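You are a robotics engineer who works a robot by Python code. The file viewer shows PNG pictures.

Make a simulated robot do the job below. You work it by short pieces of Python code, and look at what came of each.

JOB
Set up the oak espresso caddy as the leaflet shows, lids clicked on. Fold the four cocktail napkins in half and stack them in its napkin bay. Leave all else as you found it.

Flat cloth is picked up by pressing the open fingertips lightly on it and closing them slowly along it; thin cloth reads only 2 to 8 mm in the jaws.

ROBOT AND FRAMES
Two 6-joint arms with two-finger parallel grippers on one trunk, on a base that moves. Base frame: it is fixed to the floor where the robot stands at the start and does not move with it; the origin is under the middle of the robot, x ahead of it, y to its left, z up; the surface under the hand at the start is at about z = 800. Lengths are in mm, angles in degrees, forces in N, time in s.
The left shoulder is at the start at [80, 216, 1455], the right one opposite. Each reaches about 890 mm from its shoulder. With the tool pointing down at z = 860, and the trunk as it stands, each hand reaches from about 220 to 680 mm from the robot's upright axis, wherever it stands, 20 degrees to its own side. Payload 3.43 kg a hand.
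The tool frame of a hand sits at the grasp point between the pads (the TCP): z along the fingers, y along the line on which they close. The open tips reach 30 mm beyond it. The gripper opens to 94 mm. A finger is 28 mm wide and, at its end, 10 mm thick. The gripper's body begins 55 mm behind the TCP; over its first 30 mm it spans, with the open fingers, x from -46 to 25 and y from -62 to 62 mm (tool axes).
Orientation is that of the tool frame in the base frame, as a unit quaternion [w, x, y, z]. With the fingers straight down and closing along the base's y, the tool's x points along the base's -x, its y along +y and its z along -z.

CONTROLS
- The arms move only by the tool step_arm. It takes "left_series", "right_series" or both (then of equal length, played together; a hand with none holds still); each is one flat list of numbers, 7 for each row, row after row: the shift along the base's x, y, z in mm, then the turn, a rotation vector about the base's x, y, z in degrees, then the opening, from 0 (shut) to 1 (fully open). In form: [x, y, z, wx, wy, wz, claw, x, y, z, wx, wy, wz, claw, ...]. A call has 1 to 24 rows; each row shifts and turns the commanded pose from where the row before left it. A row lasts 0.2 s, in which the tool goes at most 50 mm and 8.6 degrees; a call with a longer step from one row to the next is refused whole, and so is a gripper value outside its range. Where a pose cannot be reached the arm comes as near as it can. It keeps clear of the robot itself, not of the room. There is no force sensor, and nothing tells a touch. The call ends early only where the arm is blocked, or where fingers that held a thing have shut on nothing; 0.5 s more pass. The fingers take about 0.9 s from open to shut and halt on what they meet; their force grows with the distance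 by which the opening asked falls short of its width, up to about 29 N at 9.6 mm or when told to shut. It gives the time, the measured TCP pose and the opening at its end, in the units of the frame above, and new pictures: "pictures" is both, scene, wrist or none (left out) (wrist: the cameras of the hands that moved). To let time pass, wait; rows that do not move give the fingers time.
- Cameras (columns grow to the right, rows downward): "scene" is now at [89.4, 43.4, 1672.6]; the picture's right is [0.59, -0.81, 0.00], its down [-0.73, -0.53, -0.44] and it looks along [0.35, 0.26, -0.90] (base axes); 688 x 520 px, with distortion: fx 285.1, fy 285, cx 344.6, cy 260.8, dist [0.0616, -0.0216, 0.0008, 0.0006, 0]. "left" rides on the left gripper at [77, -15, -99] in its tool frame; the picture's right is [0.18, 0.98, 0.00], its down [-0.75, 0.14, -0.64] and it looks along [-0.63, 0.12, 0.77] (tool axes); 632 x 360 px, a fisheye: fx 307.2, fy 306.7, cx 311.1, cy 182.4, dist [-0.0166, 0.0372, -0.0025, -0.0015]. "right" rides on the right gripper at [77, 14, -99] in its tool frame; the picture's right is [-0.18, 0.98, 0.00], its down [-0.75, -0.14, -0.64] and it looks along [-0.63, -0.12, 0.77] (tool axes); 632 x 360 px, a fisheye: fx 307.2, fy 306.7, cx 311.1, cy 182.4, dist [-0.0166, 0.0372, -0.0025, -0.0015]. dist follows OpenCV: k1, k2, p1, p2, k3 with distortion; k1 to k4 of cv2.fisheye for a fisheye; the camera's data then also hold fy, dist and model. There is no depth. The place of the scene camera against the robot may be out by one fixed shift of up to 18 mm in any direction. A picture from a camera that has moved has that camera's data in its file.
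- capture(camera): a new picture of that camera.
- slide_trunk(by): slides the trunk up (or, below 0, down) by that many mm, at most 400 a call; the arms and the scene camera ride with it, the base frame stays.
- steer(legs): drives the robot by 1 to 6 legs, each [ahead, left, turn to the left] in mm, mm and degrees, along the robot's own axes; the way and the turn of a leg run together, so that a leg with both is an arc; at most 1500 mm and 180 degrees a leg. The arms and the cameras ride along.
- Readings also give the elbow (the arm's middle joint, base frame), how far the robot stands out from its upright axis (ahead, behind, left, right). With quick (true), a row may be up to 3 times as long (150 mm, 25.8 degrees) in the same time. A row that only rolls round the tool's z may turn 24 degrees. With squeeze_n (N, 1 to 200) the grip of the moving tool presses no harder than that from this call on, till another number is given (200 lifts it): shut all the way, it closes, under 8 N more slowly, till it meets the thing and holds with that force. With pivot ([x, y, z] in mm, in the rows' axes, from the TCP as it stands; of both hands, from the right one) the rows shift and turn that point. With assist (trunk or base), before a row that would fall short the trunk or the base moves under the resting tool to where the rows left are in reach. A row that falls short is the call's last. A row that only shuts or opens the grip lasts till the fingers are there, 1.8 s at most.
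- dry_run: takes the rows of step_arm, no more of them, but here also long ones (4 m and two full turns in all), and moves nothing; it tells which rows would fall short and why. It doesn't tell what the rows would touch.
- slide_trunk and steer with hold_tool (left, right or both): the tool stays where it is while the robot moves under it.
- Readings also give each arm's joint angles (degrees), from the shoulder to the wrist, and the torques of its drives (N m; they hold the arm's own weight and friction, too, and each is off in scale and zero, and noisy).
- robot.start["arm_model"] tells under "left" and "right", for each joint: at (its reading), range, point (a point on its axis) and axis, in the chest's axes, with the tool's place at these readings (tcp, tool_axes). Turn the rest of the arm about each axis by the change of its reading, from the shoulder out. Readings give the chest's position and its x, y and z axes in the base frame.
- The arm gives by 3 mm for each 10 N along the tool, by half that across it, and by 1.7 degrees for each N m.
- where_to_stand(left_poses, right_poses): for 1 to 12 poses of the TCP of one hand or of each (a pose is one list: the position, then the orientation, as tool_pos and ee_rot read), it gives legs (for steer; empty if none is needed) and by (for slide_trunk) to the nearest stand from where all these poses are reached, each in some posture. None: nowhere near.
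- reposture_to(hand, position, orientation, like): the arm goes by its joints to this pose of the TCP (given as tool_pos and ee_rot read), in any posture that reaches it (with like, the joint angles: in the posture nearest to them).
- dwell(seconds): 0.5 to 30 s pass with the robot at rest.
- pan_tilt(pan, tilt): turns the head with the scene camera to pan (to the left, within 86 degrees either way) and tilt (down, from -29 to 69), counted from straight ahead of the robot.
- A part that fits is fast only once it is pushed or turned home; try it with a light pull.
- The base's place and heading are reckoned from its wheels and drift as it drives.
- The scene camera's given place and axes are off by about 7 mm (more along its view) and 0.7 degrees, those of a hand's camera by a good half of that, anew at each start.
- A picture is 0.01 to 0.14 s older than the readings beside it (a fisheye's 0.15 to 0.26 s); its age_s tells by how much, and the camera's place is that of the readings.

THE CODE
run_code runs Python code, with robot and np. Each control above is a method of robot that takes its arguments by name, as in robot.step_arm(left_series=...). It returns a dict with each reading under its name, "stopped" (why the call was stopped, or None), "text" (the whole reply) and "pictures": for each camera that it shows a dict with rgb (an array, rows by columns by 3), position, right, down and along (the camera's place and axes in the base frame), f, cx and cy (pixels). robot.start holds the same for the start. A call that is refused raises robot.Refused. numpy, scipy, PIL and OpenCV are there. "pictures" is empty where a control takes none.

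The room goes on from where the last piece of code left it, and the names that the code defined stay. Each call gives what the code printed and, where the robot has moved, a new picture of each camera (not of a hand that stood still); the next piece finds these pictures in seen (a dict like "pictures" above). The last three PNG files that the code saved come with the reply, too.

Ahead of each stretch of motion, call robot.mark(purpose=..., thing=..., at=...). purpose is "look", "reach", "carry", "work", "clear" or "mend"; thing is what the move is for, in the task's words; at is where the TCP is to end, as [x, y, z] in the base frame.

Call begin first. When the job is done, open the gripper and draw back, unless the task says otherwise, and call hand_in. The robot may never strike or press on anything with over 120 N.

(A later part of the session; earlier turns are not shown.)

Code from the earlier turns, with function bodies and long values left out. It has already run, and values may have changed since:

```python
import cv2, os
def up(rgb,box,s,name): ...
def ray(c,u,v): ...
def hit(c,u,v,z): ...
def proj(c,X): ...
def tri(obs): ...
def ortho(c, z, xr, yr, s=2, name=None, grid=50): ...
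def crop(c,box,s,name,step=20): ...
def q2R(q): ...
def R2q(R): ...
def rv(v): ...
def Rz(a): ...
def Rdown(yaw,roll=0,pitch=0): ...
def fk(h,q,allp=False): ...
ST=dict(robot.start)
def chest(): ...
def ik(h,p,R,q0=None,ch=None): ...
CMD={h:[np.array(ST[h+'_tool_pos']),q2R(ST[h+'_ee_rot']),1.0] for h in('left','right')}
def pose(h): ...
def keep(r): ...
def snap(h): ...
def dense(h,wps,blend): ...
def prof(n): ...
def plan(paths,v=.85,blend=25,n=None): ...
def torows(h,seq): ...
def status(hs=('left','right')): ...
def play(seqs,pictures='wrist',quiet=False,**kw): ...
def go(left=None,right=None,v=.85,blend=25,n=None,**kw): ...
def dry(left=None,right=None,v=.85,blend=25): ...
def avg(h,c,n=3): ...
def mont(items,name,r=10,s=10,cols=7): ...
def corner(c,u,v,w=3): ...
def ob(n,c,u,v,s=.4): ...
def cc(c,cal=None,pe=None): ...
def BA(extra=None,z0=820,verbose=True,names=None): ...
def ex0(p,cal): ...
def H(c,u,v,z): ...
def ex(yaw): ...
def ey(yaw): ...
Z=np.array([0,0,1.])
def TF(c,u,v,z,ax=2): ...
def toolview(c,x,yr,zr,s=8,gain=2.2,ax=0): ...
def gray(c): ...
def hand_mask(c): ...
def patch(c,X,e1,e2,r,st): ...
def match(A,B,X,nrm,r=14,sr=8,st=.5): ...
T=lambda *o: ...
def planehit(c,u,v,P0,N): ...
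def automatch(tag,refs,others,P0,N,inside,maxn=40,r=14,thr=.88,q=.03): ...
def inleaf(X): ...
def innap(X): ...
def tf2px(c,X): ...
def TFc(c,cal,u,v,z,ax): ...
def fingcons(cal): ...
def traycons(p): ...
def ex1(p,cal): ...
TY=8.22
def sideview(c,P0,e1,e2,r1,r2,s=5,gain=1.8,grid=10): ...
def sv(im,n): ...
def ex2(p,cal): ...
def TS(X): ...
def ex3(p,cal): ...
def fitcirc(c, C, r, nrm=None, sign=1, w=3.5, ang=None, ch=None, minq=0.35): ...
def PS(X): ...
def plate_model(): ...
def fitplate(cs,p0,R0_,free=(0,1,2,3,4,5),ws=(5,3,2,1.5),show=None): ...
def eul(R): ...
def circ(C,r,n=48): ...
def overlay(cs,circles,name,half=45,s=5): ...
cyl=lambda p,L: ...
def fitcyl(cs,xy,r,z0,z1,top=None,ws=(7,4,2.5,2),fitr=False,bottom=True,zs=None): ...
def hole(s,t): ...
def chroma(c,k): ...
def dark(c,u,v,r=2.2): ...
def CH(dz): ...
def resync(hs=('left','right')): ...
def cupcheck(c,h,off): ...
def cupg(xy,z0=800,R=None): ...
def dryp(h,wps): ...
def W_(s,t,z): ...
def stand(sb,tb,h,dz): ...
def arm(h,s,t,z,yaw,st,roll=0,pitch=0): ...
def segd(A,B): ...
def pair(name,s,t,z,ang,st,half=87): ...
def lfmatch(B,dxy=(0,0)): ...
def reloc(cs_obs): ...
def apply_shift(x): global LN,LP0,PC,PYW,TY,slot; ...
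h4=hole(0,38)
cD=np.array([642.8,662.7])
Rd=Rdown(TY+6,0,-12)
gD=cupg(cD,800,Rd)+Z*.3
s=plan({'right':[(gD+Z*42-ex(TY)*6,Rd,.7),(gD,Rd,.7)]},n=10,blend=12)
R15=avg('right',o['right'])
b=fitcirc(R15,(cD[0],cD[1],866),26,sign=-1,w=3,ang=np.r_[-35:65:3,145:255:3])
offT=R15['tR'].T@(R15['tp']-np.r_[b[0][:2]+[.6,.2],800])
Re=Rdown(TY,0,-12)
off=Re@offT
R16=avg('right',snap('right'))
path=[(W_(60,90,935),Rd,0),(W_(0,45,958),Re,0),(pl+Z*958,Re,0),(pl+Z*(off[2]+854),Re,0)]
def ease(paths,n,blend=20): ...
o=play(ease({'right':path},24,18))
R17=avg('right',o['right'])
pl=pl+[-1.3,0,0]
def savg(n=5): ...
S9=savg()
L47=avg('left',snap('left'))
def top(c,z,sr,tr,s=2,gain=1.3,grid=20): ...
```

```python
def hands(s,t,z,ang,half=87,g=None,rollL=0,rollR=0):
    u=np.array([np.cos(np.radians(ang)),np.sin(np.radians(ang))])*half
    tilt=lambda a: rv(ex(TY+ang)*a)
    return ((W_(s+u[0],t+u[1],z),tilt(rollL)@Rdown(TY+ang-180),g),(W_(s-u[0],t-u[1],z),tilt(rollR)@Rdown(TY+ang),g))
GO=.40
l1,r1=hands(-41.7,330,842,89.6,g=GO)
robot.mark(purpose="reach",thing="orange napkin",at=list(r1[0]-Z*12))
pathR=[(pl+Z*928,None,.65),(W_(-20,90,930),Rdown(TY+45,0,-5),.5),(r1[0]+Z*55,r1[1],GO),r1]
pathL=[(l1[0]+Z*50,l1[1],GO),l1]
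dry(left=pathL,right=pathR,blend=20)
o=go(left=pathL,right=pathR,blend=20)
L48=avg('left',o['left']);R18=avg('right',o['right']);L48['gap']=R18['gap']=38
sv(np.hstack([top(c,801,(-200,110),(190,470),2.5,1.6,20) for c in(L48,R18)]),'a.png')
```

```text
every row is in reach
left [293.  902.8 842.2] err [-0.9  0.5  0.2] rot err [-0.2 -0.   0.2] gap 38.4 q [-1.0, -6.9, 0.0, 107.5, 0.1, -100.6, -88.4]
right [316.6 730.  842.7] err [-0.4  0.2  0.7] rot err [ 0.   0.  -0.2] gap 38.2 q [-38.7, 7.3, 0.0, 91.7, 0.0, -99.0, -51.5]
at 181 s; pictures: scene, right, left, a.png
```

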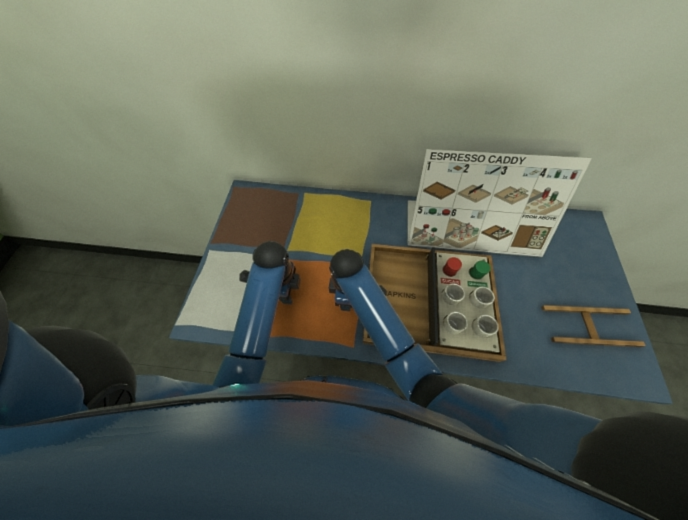

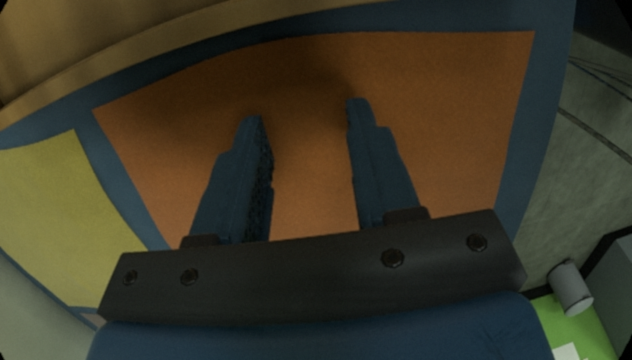

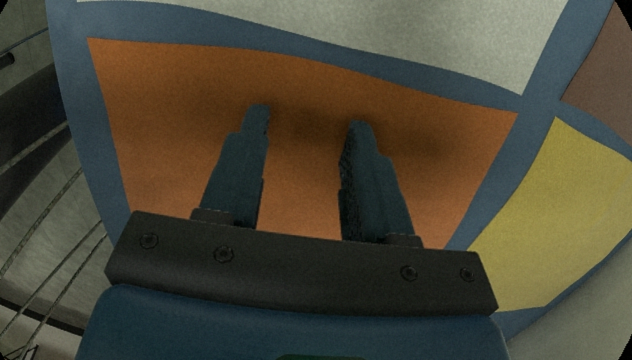

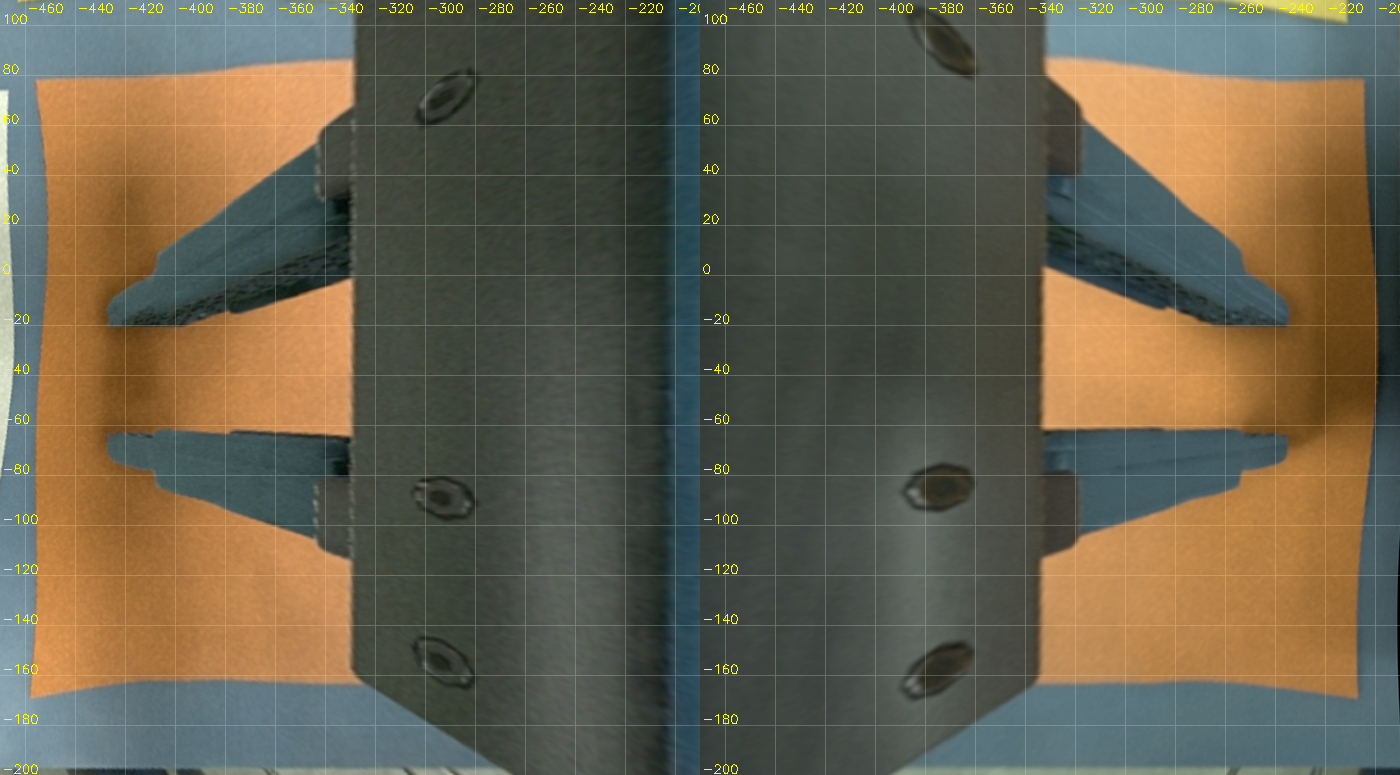

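```python
robot.mark(purpose="work",thing="orange napkin",at=list(r1[0]-Z*12))
l2,r2=hands(-42.8,330,829.6,89.6,g=GO)
go(left=[l2],right=[r2],n=4,pictures=None);print(ST['left_joint torques'],ST['right_joint torques'])
def closeslow(g0,n=6):
    s={h:[(CMD[h][0],CMD[h][1],g0*(1-(i+1)/n)) for i in range(n)] for h in('left','right')}
    return play(s)
zl,zr=ST['left_tool_pos'][2],ST['right_tool_pos'][2]
if min(zl,zr)>830.3:
    o=closeslow(GO);L49=o['left'];R19=o['right']
```

```text
left [292.  902.5 831.3] err [-0.8  0.4  1.7] rot err [ 0.  -0.2  0.2] gap 37.4 q [-1.1, -7.2, 0.0, 105.8, 0.0, -98.5, -88.3]
right [315.2 729.6 831.2] err [-0.7 -0.1  1.6] rot err [ 0.2  0.  -0.2] gap 37.2 q [-38.8, 7.0, 0.0, 90.0, 0.0, -96.9, -51.4]
[0.04, 5.05, 0.6, 6.39, 0.19, -0.15, -0.06] [0.27, 10.8, 0.0, 5.97, -0.02, 0.02, 0.02]
left [291.9 902.4 831.3] err [-0.9  0.3  1.7] rot err [ 0.1 -0.1 -0.2] gap 0.0 q [-1.2, -7.2, 0.0, 105.8, -0.1, -98.5, -88.6]
right [315.1 729.5 831.2] err [-0.8 -0.2  1.6] rot err [ 0.1 -0.1 -0.2] gap 0.0 q [-38.7, 7.0, 0.0, 90.0, 0.0, -96.9, -51.4]
at 195 s; pictures: scene, right, left
```

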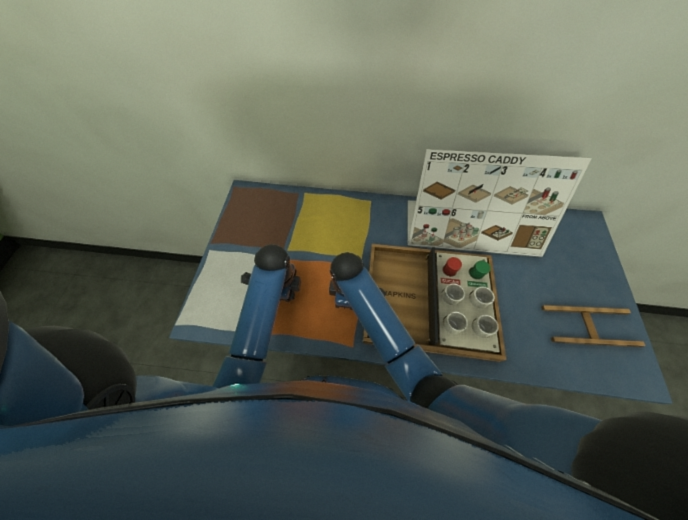

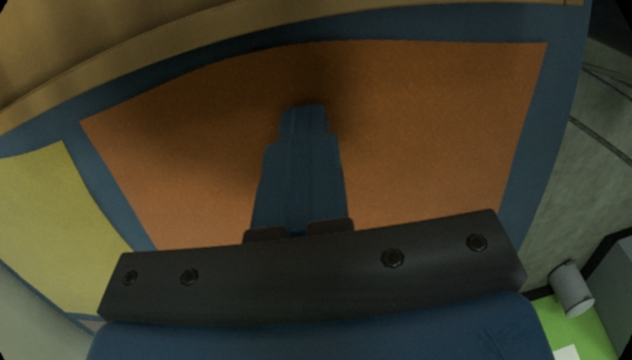

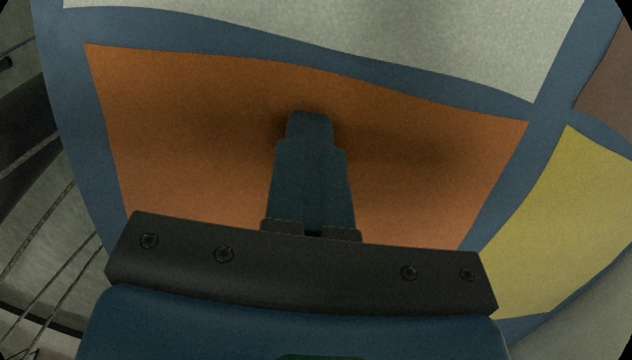

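```python
L49=avg('left',L49);R19=avg('right',R19);L49['gap']=R19['gap']=0
sv(np.hstack([top(c,801,(-200,110),(190,470),2.5,1.6,20) for c in(L49,R19)]),'a.png')
import matplotlib
matplotlib.use('Agg');import matplotlib.pyplot as plt
def edgeprof(c,t0,sr,ch):
    ss=np.arange(*sr,1.);tt=np.arange(t0-14,t0+14,.1)
    X=np.array([W_(0,0,801)])+ss[:,None,None]*ex(TY)+tt[None,:,None]*ey(TY)
    uv=proj(cc(c),X.reshape(-1,3)).astype(np.float32).reshape(len(ss),-1,2);I=cv2.remap(ch,uv[...,0],uv[...,1],cv2.INTER_CUBIC)
    G=np.abs(np.gradient(cv2.GaussianBlur(I,(15,3),4,sigmaY=1),axis=1))**4;return ss,(G*tt).sum(1)/G.sum(1)
fig,ax=plt.subplots(3,1,figsize=(14,9))
rb=lambda c:c['rgb'][...,0].astype(np.float32)-c['rgb'][...,2]
for c in(L48,L49): ax[0].plot(*edgeprof(c,455,(-165,76),rb(c)))
for c in(R18,R19): ax[1].plot(*edgeprof(c,205,(-165,76),rb(c)))
for c in(L48,L49): ax[2].plot(*edgeprof(c,473,(-165,72),gray(c)))
plt.savefig('b.png')
```

```text
Traceback (most recent call last):
  File "code86", line 4, in <module>
    import matplotlib
ModuleNotFoundError: No module named 'matplotlib'
at 195 s; pictures: a.png
```

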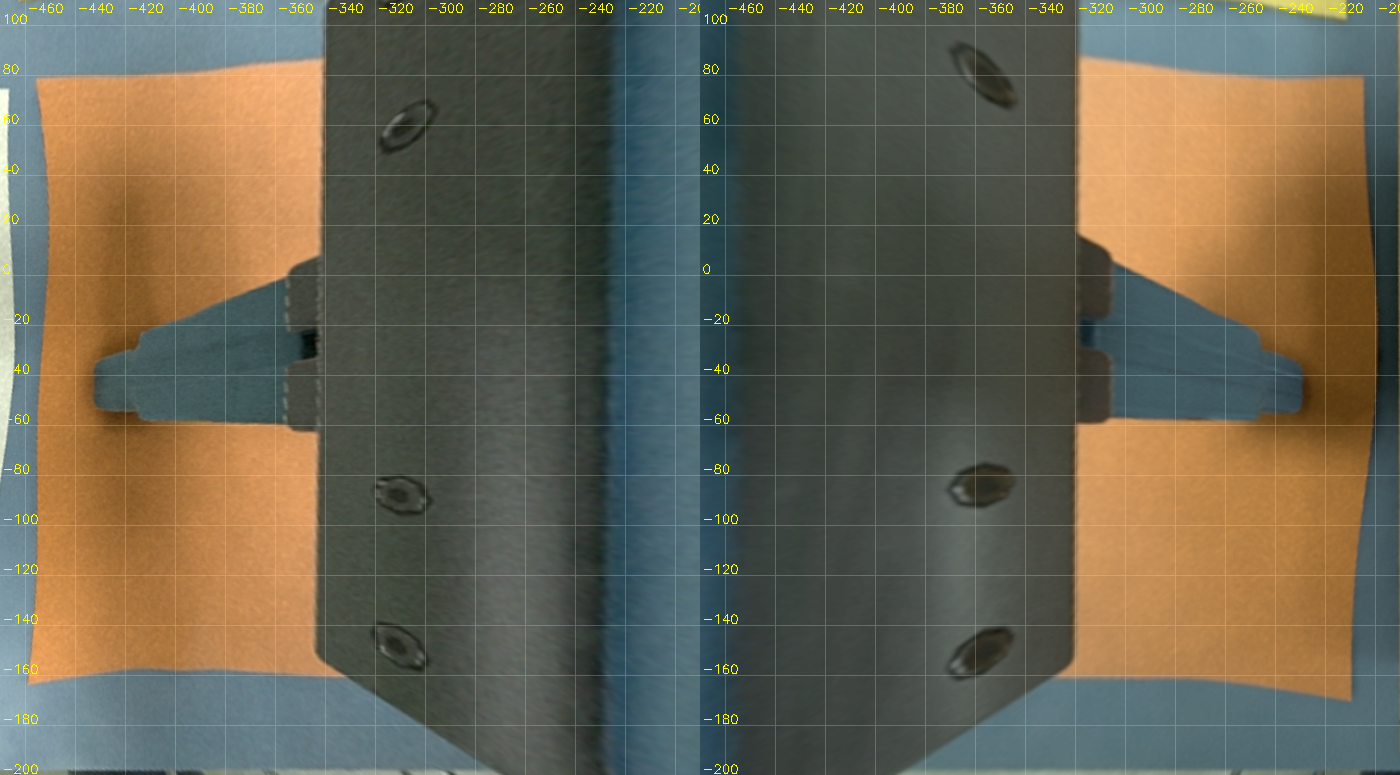

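```python
def edgeprof(c,t0,sr,ch):
    ss=np.arange(*sr,1.);tt=np.arange(t0-14,t0+14,.1)
    X=np.array([W_(0,0,801)])+ss[:,None,None]*ex(TY)+tt[None,:,None]*ey(TY)
    uv=proj(cc(c),X.reshape(-1,3)).astype(np.float32).reshape(len(ss),-1,2);I=cv2.remap(ch,uv[...,0],uv[...,1],cv2.INTER_CUBIC)
    G=np.abs(np.gradient(cv2.GaussianBlur(I,(15,3),4,sigmaY=1),axis=1))**4;return ss,(G*tt).sum(1)/G.sum(1)
rb=lambda c:c['rgb'][...,0].astype(np.float32)-c['rgb'][...,2]
im=np.full((1050,1500,3),255,np.uint8)
for s_ in range(-160,80,10): cv2.line(im,(int((s_+168)*6),0),(int((s_+168)*6),1050),(225,225,225));cv2.putText(im,str(s_),(int((s_+168)*6),12),0,.35,(0,0,0))
for k,(cs,t0,f) in enumerate([((L48,L49),454,rb),((R18,R19),205,rb),((L48,L49),473,gray)]):
    for c,col in zip(cs,[(255,0,0),(0,0,255)]):
        ss,tt=edgeprof(c,t0,(-163,74),f(c));cv2.polylines(im,[np.stack([(ss+168)*6,175+350*k-(tt-t0)*25],1).astype(np.int32)],False,col,1)
sv(im,'a.png')
g=cv2.GaussianBlur(gray(L49),(0,0),1.2);sv(np.clip((cv2.resize(g[30:230,80:530],None,fx=3.4,fy=3.4,interpolation=cv2.INTER_CUBIC)-25)*3.5,0,255).astype(np.uint8),'b.png')
```

```text
at 195 s; pictures: a.png, b.png
```

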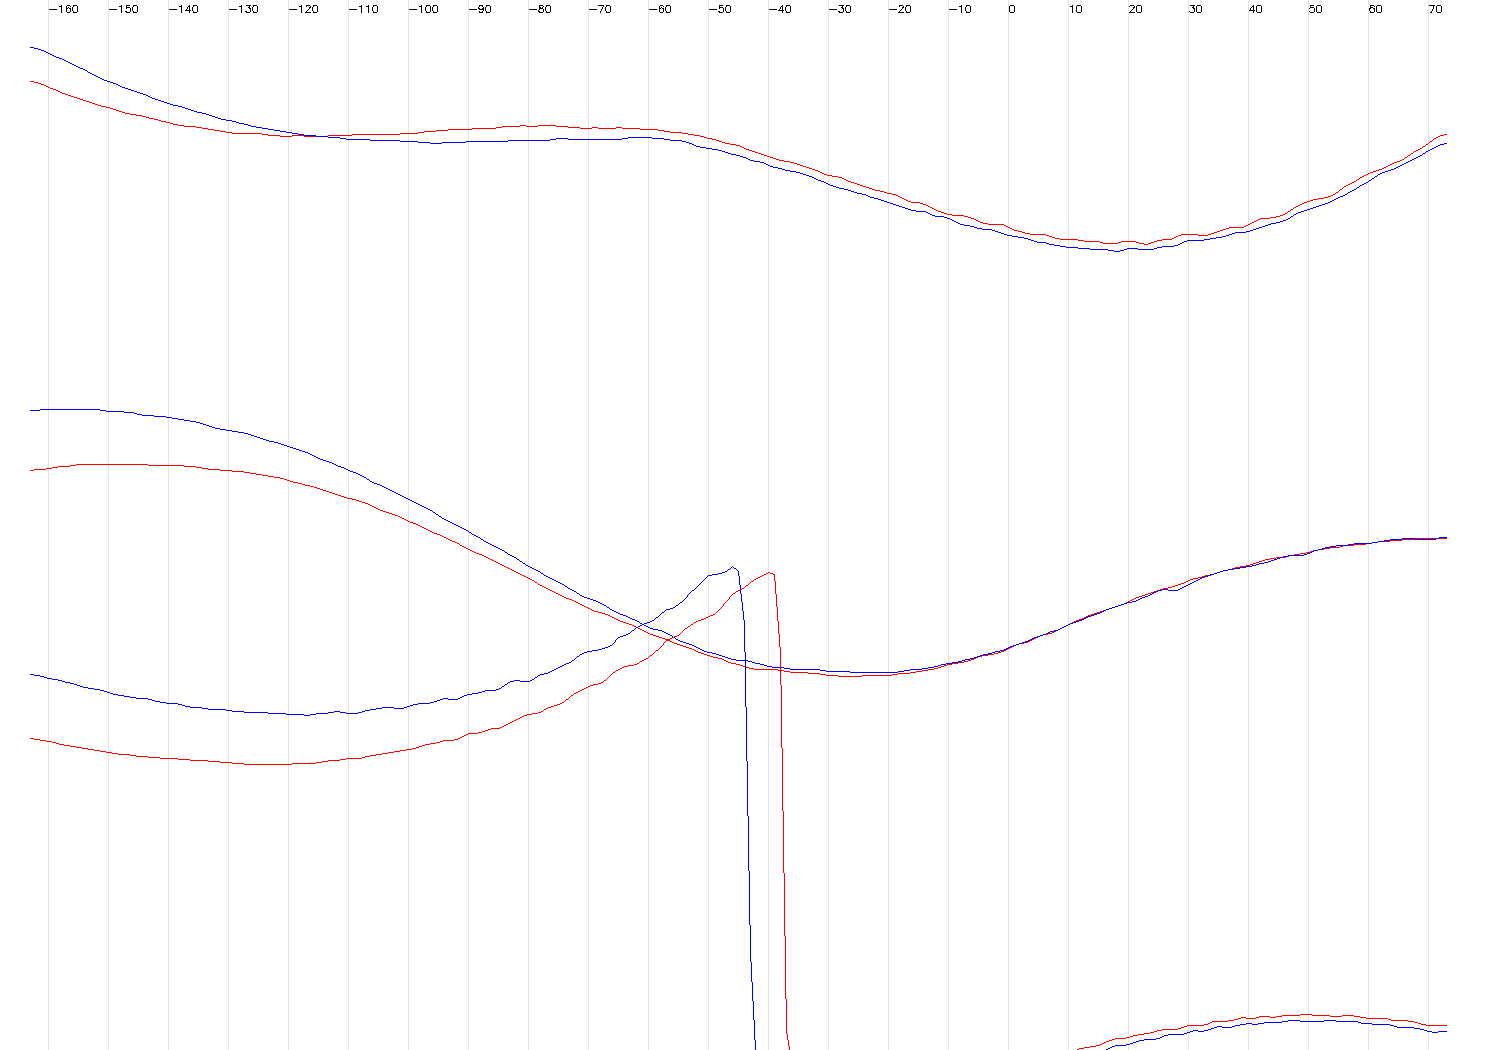

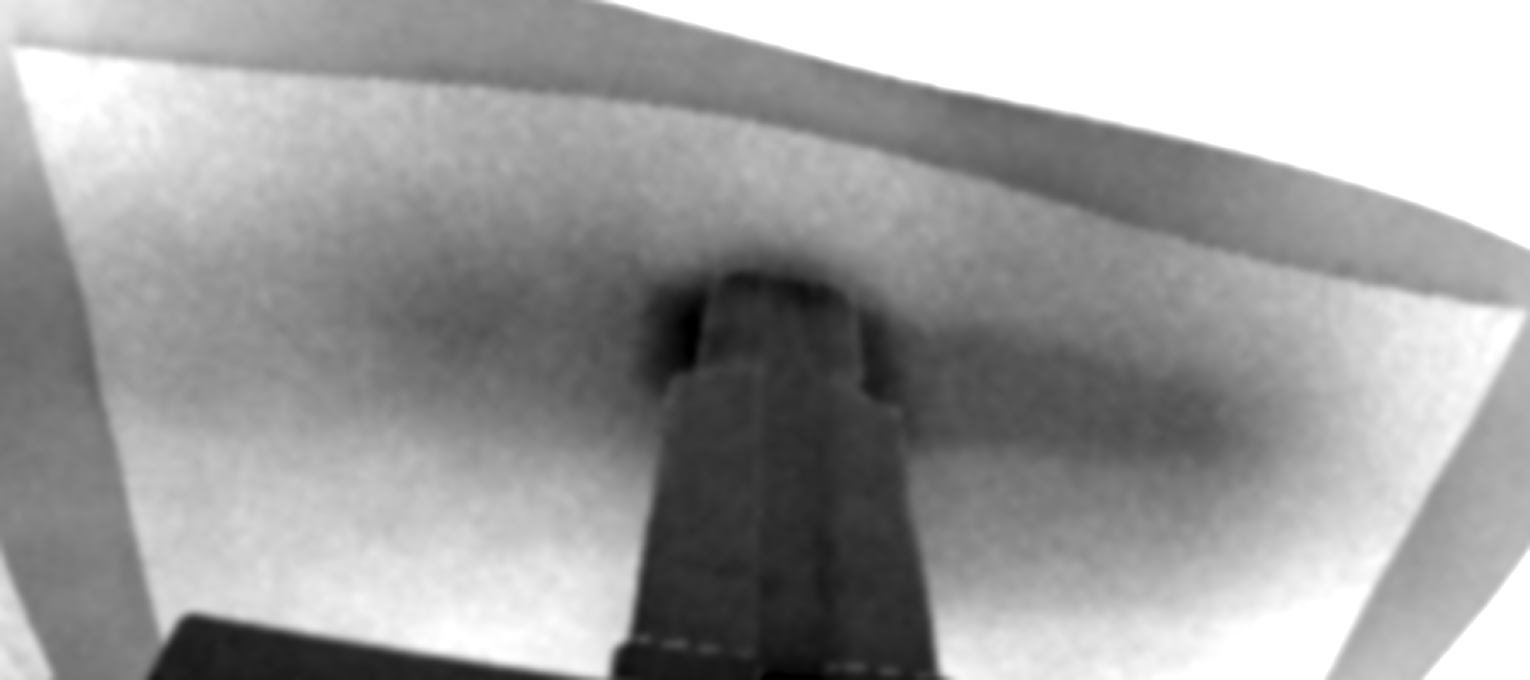

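```python
GO=.77
robot.mark(purpose="mend",thing="orange napkin",at=list(r2[0]))
l3,r3=hands(-42,330,840,89.6,g=0)
o=go(left=[l3],right=[r3],n=2);L50=o['left'];R20=o['right']
print(np.abs(L50['rgb'].astype(int)-L48['rgb']).mean())
sv(np.hstack([top(c,801,(-200,110),(190,470),2.5,1.6,20) for c in(L50,R20)]),'a.png')
```

```text
left [292.  902.5 840.6] err [-1.6  0.2  0.6] rot err [ 0.1 -0.1 -0.2] gap 0.0 q [-1.1, -7.1, 0.0, 107.4, -0.1, -100.1, -88.7]
right [316.3 729.7 841.1] err [-0.4 -0.1  1.1] rot err [ 0.1 -0.1 -0.2] gap 0.0 q [-38.7, 7.1, 0.0, 91.6, 0.0, -98.6, -51.5]
8.196617147210501
at 196 s; pictures: scene, right, left, a.png
```

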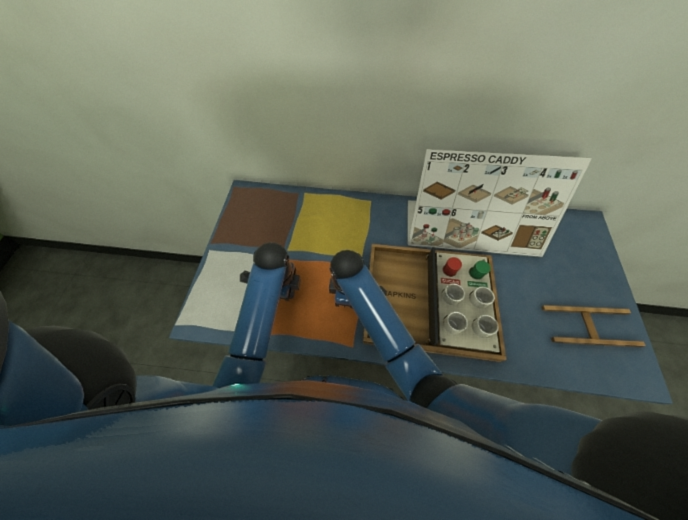

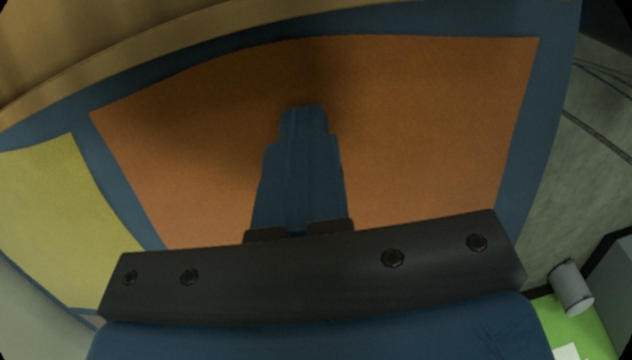

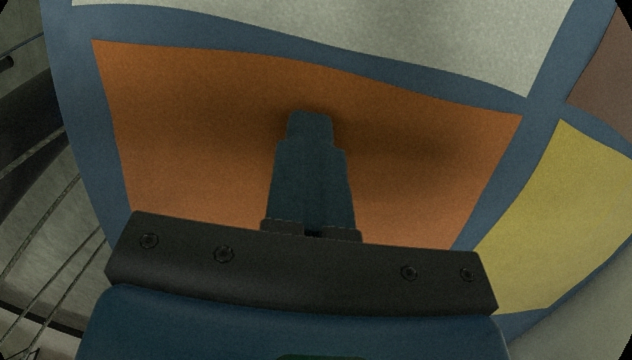

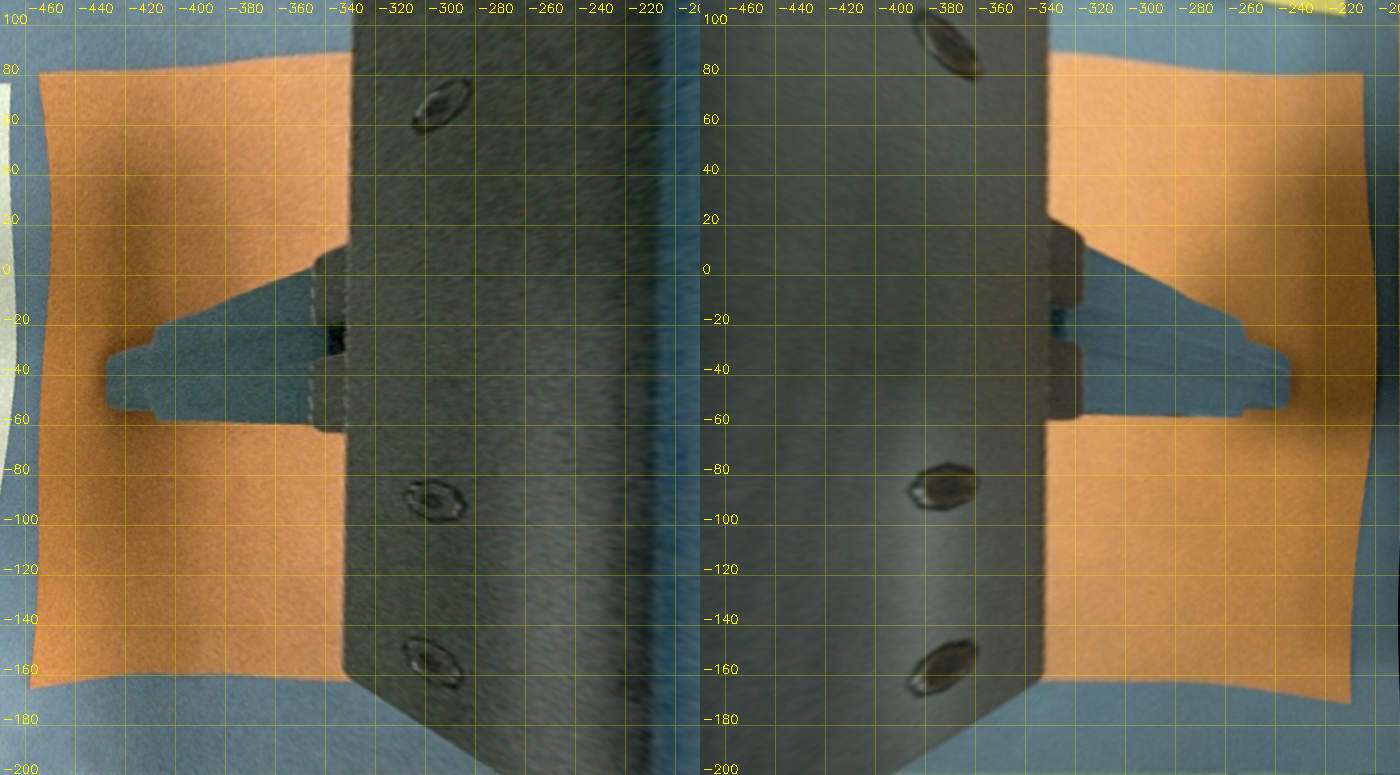

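```python
l2,r2=hands(-41.8,330,829.2,89.2,g=GO)
go(left=[(None,None,GO)],right=[(None,None,GO)],n=1,pictures=None,quiet=True)
go(left=[l2],right=[r2],n=3,pictures=None);print(ST['left_joint torques'],ST['right_joint torques'])
def closerows(g0,g1,n,dz=0.0,pictures='wrist'):
    s={h:[(CMD[h][0]+Z*(dz*(i+1)/n+(.06 if (n-i)%2==0 else 0)),CMD[h][1],g0+(g1-g0)*(i+1)/n) for i in range(n)] for h in('left','right')}
    t=ST['t'];o=play(s,pictures=pictures);print('took',ST['t']-t);return o
robot.mark(purpose="work",thing="orange napkin",at=list(r2[0]))
o=closerows(GO,.40,7);L51=o['left'];R21=o['right']
```

```text
left [293.1 902.  831.3] err [-1.3 -0.4  2.1] rot err [ 0.1 -0.1  0.2] gap 72.7 q [-1.2, -7.0, 0.0, 105.6, -0.1, -98.5, -88.6]
right [315.6 729.6 831.2] err [-0.7 -0.1  2. ] rot err [ 0.1 -0.1  0.2] gap 72.2 q [-38.7, 7.1, 0.0, 89.9, 0.0, -96.8, -51.5]
[0.48, 5.52, 0.18, 6.55, 0.09, -0.02, -0.04] [0.57, 10.52, 0.04, 5.79, 0.11, -0.17, 0.0]
left [293.  902.3 831.3] err [-1.4 -0.1  2.1] rot err [ 0.2 -0.1  0.2] gap 37.8 q [-1.2, -7.0, 0.0, 105.5, -0.2, -98.5, -88.6]
right [315.4 729.7 831.1] err [-0.9 -0.   1.9] rot err [ 0.2  0.  -0.1] gap 37.6 q [-38.7, 7.0, 0.0, 89.9, 0.1, -96.8, -51.2]
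took 12.300000000000011
at 210 s; pictures: scene, right, left
```

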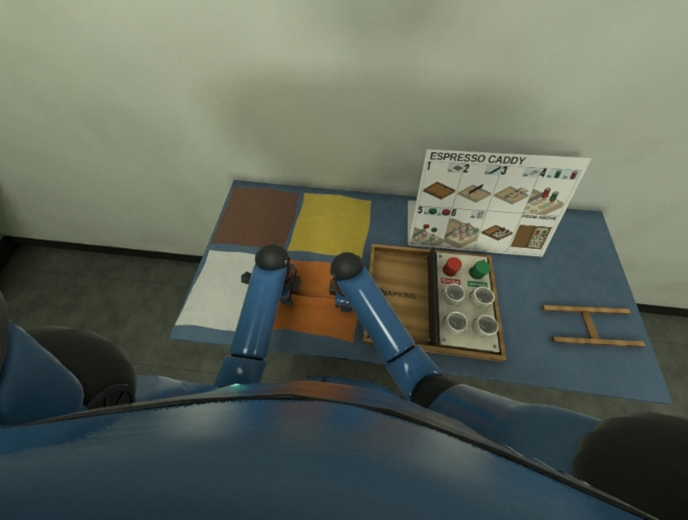

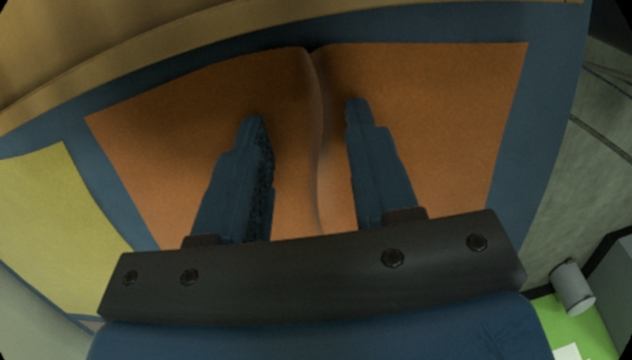

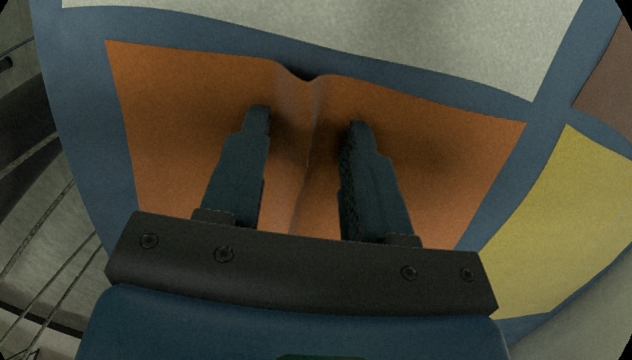

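```python
L51=avg('left',L51);R21=avg('right',R21)
sv(np.hstack([top(c,801,(-200,110),(190,470),2.5,1.6,20) for c in(L51,R21)]),'a.png')
sv(np.hstack([np.clip(cv2.resize(c['rgb'][30:240,230:390],None,fx=4.5,fy=4.5,interpolation=cv2.INTER_CUBIC)*2.,0,255).astype(np.uint8) for c in(L51,R21)]),'b.png')
```

```text
at 210 s; pictures: a.png, b.png
```

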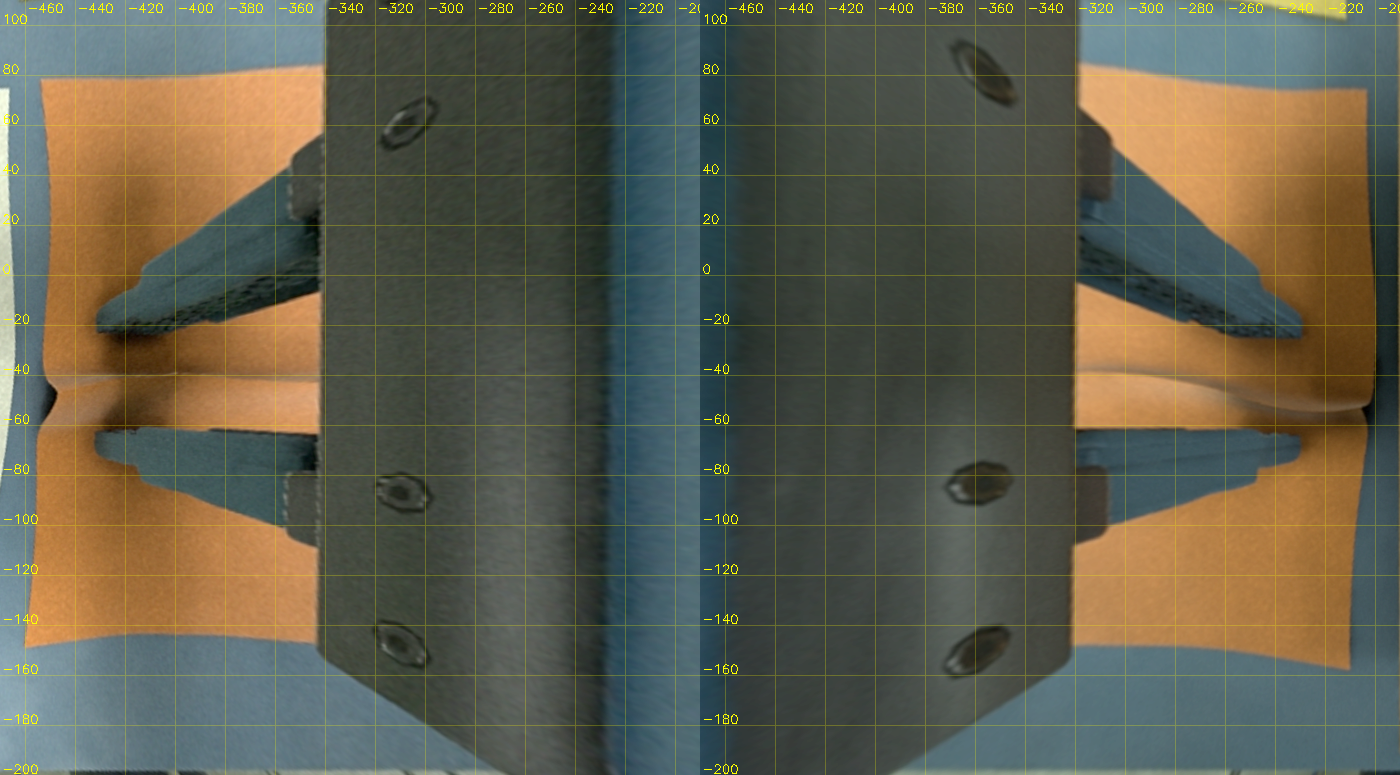

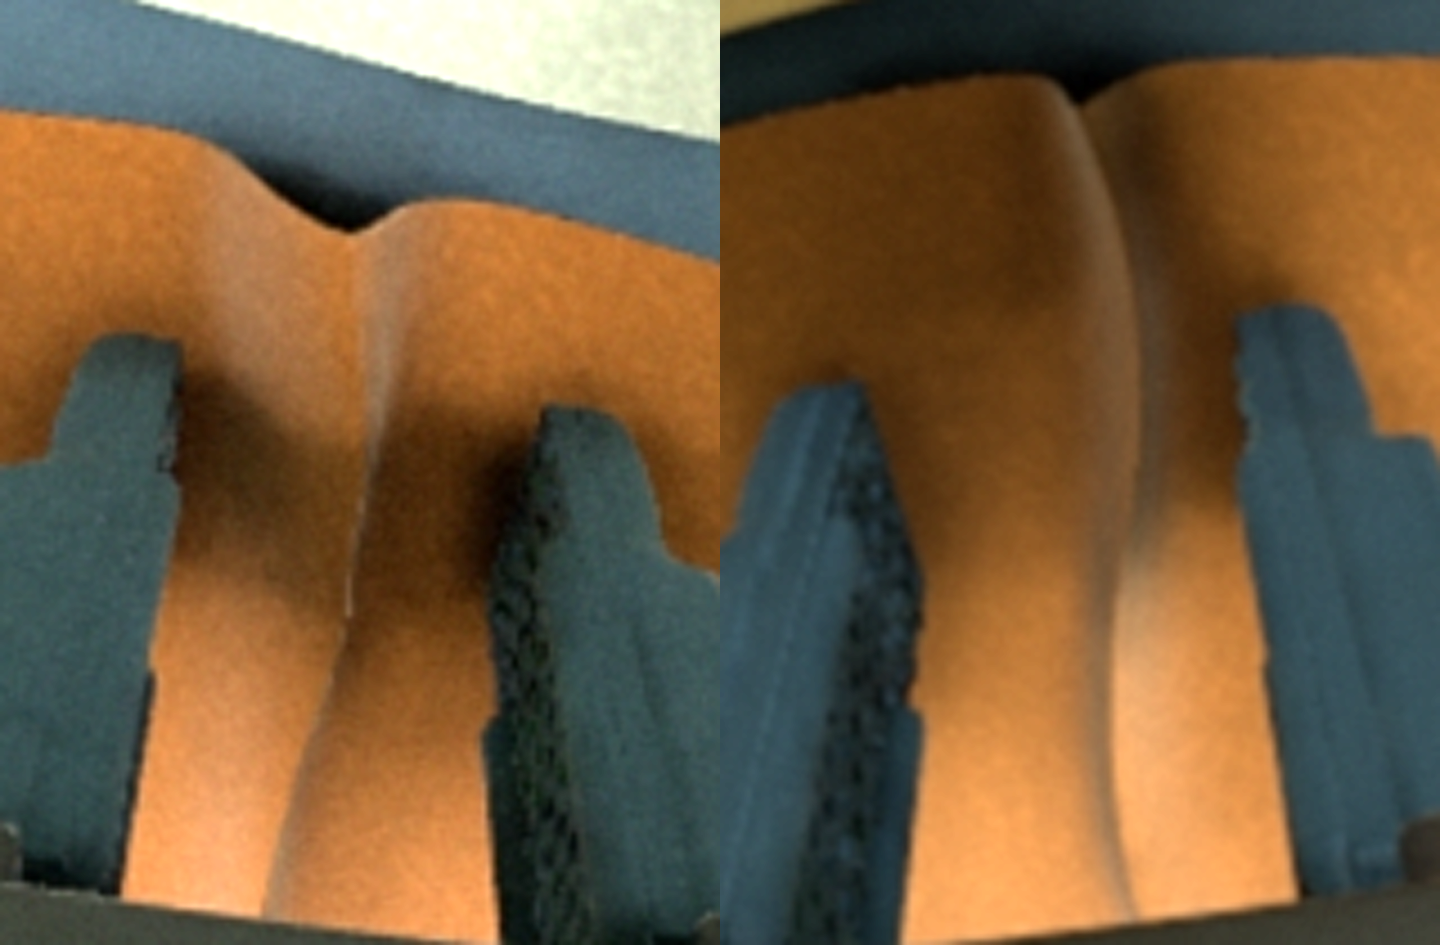

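```python
def closerows(g0,g1,n,dz=0.0,wig=.6,pictures='wrist'):
    s={h:[(CMD[h][0]+Z*(dz*(i+1)/n+(wig if i%2==0 and i<n-1 else 0)),CMD[h][1],g0+(g1-g0)*(i+1)/n) for i in range(n)] for h in('left','right')}
    t=ST['t'];o=play(s,pictures=pictures);print('took',ST['t']-t);return o
o=closerows(.40,0,8);L52=avg('left',o['left']);R22=avg('right',o['right'])
sv(np.hstack([top(c,801,(-200,110),(190,470),2.5,1.6,20) for c in(L52,R22)]),'a.png')
```

```text
left [293.2 902.  831.3] err [-1.2 -0.4  2.1] rot err [ 0.2 -0.1  0.2] gap 8.6 q [-1.3, -7.0, 0.0, 105.6, -0.2, -98.5, -88.6]
right [315.5 729.8 831.2] err [-0.8  0.1  2. ] rot err [ 0.2 -0.1 -0.1] gap 1.9 q [-38.7, 7.0, 0.0, 90.0, 0.1, -96.8, -51.2]
took 13.599999999999994
at 224 s; pictures: scene, right, left, a.png
```

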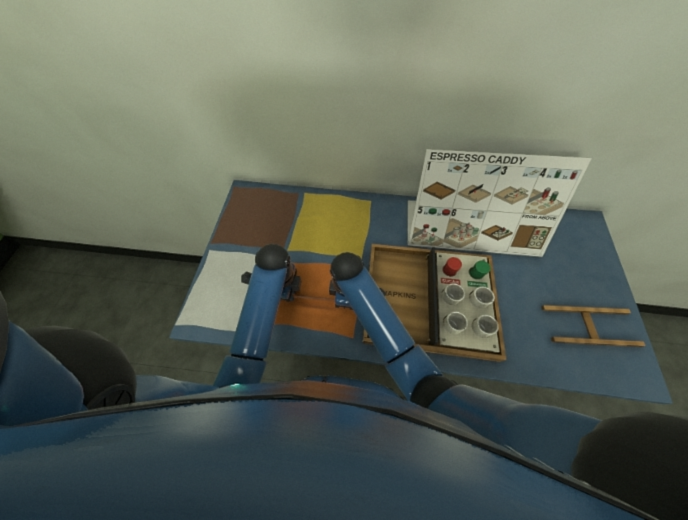

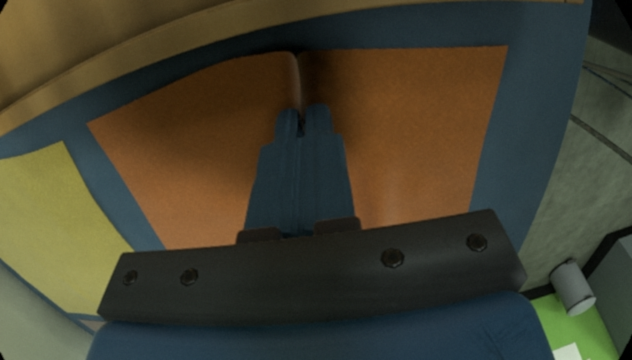

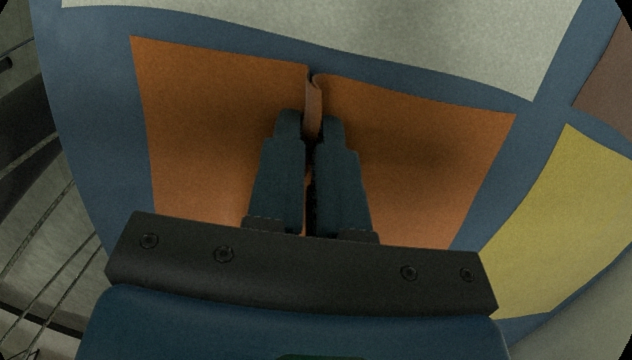

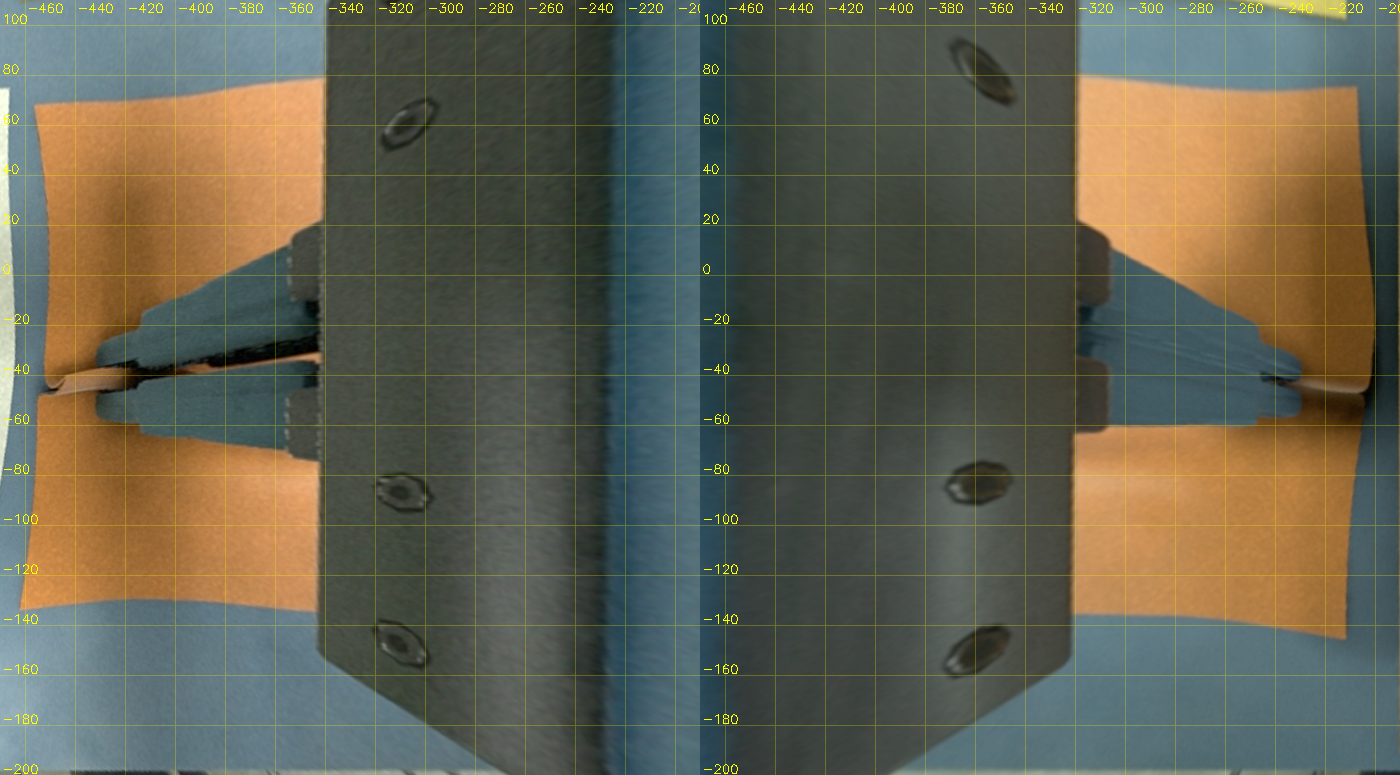

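```python
robot.mark(purpose="work",thing="orange napkin",at=list(r2[0]+Z*130))
keep(robot.slide_trunk(by=40));resync();status()
if ST['right_finger_gap']>.5 and ST['left_finger_gap']>.5:
    a,b=hands(-10,325,958,80,g=0)
    dry(left=[a],right=[b],v=.4)
    print(ik('left',a[0],a[1]),ik('right',b[0],b[1]))
```

```text
left [294.  902.3 869.4] err [0. 0. 0.] rot err [ 0.2 -0.1  0.2] gap 8.4 q [-1.3, -6.9, 0.0, 105.3, -0.2, -98.2, -88.6]
right [315.8 730.1 869.7] err [0. 0. 0.] rot err [ 0.2 -0.1 -0.1] gap 1.9 q [-38.7, 7.0, 0.0, 89.8, 0.1, -96.6, -51.2]
every row is in reach
(array([  -1.9,    2.6,    0. ,  111.1,   -0. , -113.7,  -97.3]), 0.0) (array([ -36.8,   10.8,    0. ,  100.7,   -0. , -111.6,  -44. ]), 0.0)
at 225 s; pictures: scene, right, left
```

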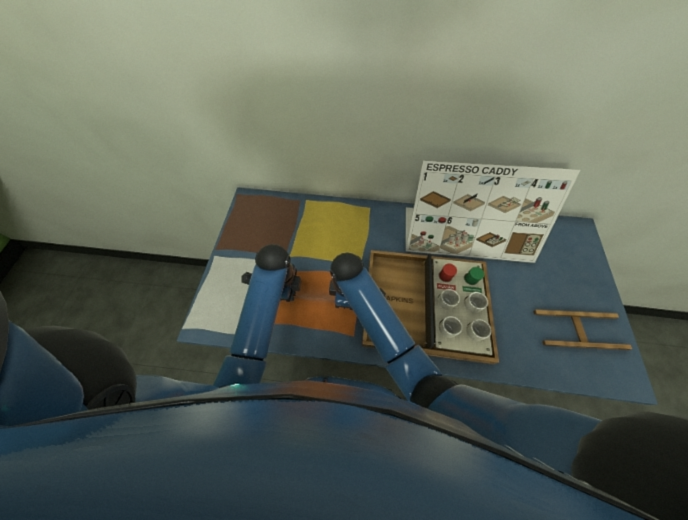

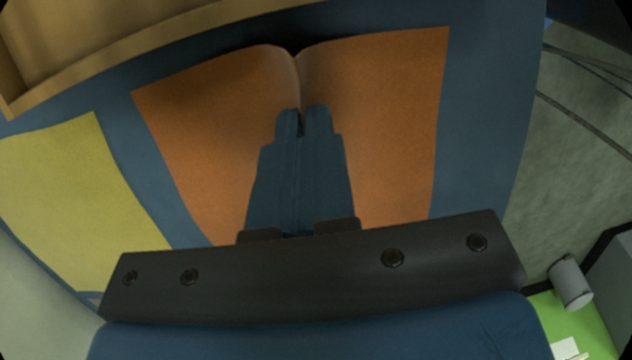

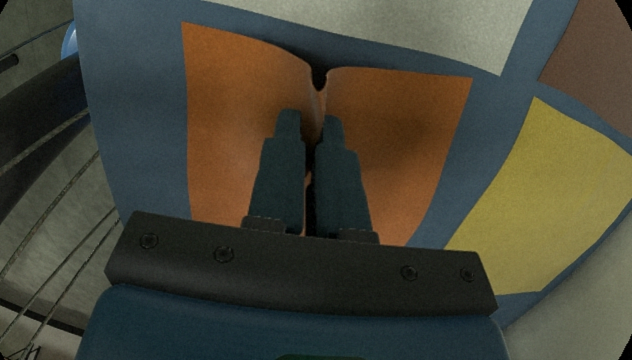

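```python
from scipy.interpolate import PchipInterpolator
def pairstate():
    a,b=TS(CMD['left'][0]),TS(CMD['right'][0]);m=(a+b)/2;d=a-b
    return np.array([m[0],m[1],m[2],np.degrees(np.arctan2(d[1],d[0])),0,0]),np.linalg.norm(d[:2])/2
def pairseq(keys,half,v=.6,g=0,n=None,g0=None):
    K=np.array([list(k)+[0]*(6-len(k)) for k in keys],float);d=np.diff(K,axis=0)
    c=np.maximum.reduce([(np.linalg.norm(d[:,:3],axis=1)+np.abs(np.radians(d[:,3]))*half*.7)/50,np.abs(d[:,3])/8.6,np.abs(d[:,4:]).max(1)/8.6,np.full(len(d),1e-3)])
    cum=np.r_[0,np.cumsum(c)];F=PchipInterpolator(cum,K)
    if n is None:
        n=1
        while prof(n)[1]*cum[-1]>v: n+=1
    out={'left':[],'right':[]}
    for u in prof(n)[0]:
        k=F(u*cum[-1]);a,b=hands(k[0],k[1],k[2],k[3],half,g,k[4],k[5]);out['left'].append(a);out['right'].append(b)
    return out
def dryseq(s):
    n=len(next(iter(s.values())));idx=np.unique(np.linspace(0,n-1,min(n,24)).round().astype(int))
    print(n,'rows:',robot.dry_run(**{h+'_series':[float(x) for r in torows(h,[q[i] for i in idx]) for x in r] for h,q in s.items()})['text'])
k0,half=pairstate();print(k0,half)
k1=(-25,328,958,85)
s=pairseq([k0,k1],half,v=.45);dryseq(s)
o=play(s,pictures='both');L53=avg('left',o['left']);R23=avg('right',o['right']);S10=savg()
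crop(S10,(230,220,420,370),6,'a.png',10)
sv(np.hstack([np.clip(cv2.resize(c['rgb'][0:240,220:400],None,fx=4,fy=4,interpolation=cv2.INTER_CUBIC)*1.7,0,255).astype(np.uint8) for c in(L53,R23)]),'b.png')
```

```text
[-42.2 330.2 869.5  89.2   0.    0. ] 86.78721103941521
7 rows: every row is in reach
STOPPED stopped in row 7 (left hand): the held thing left the tool; the commanded pose is now the measured one t: 226.6
left_tool_pos: [315.6, 902.7, 954.5]
left_ee_rot: [-0.001, 0.686, 0.728, 0.001]
left_finger_gap: 0.0
left_joint angles: [-1.6, -1.3, 0.0, 114.9, -0.1, -113.5, -92.3]
left_joint torques: [-0.46, 7.78, 0.39, 6.61, 0.16, -0.1, -0.01]
left_elbow: [11.0, 872.0, 1067.0]
right_tool_pos: [326.3, 729.7, 954.9]
right_ee_rot: [0.0, 0.728, -0.686, 0.0]
right_finger_gap: 1.9
right_joint angles: [-37.6, 10.0, 0.0, 101.3, 0.0, -111.3, -48.5]
right_joint torques: [0.82, 12.21, 0.09, 5.77, 0.07, -0.12, 0.04]
right_elbow: [107.0, 511.0, 1079.0]
left joints allow a turn about the tool's z of: [80.0, -260.0]
right joints allow a turn about the tool's z of: [220.0, -120.0]
trunk travel left (down, up): [-761.0, 79.0]
robot x, y, heading: [-70.9, 644.6, 7.2]
stands out: [460.0, 350.0, 350.0, 340.0]
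chest position: [-69.6, 645.1, 1429.6]
chest axes: [[0.992, 0.126, 0.0], [-0.126, 0.992, 0.0], [0.0, 0.0, 1.0]]
head pan, tilt: [8.1, 62.0]
stopped in row 7 (left hand): the held thing left the tool; the commanded pose is now the measured one
left [315.6 902.7 954.5] err [0. 0. 0.] rot err [0. 0. 0.] gap 0.0 q [-1.6, -1.3, 0.0, 114.9, -0.1, -113.5, -92.3]
right [326.3 729.7 954.9] err [0. 0. 0.] rot err [0. 0. 0.] gap 1.9 q [-37.6, 10.0, 0.0, 101.3, 0.0, -111.3, -48.5]
at 227 s; pictures: scene, right, left, a.png, b.png
```

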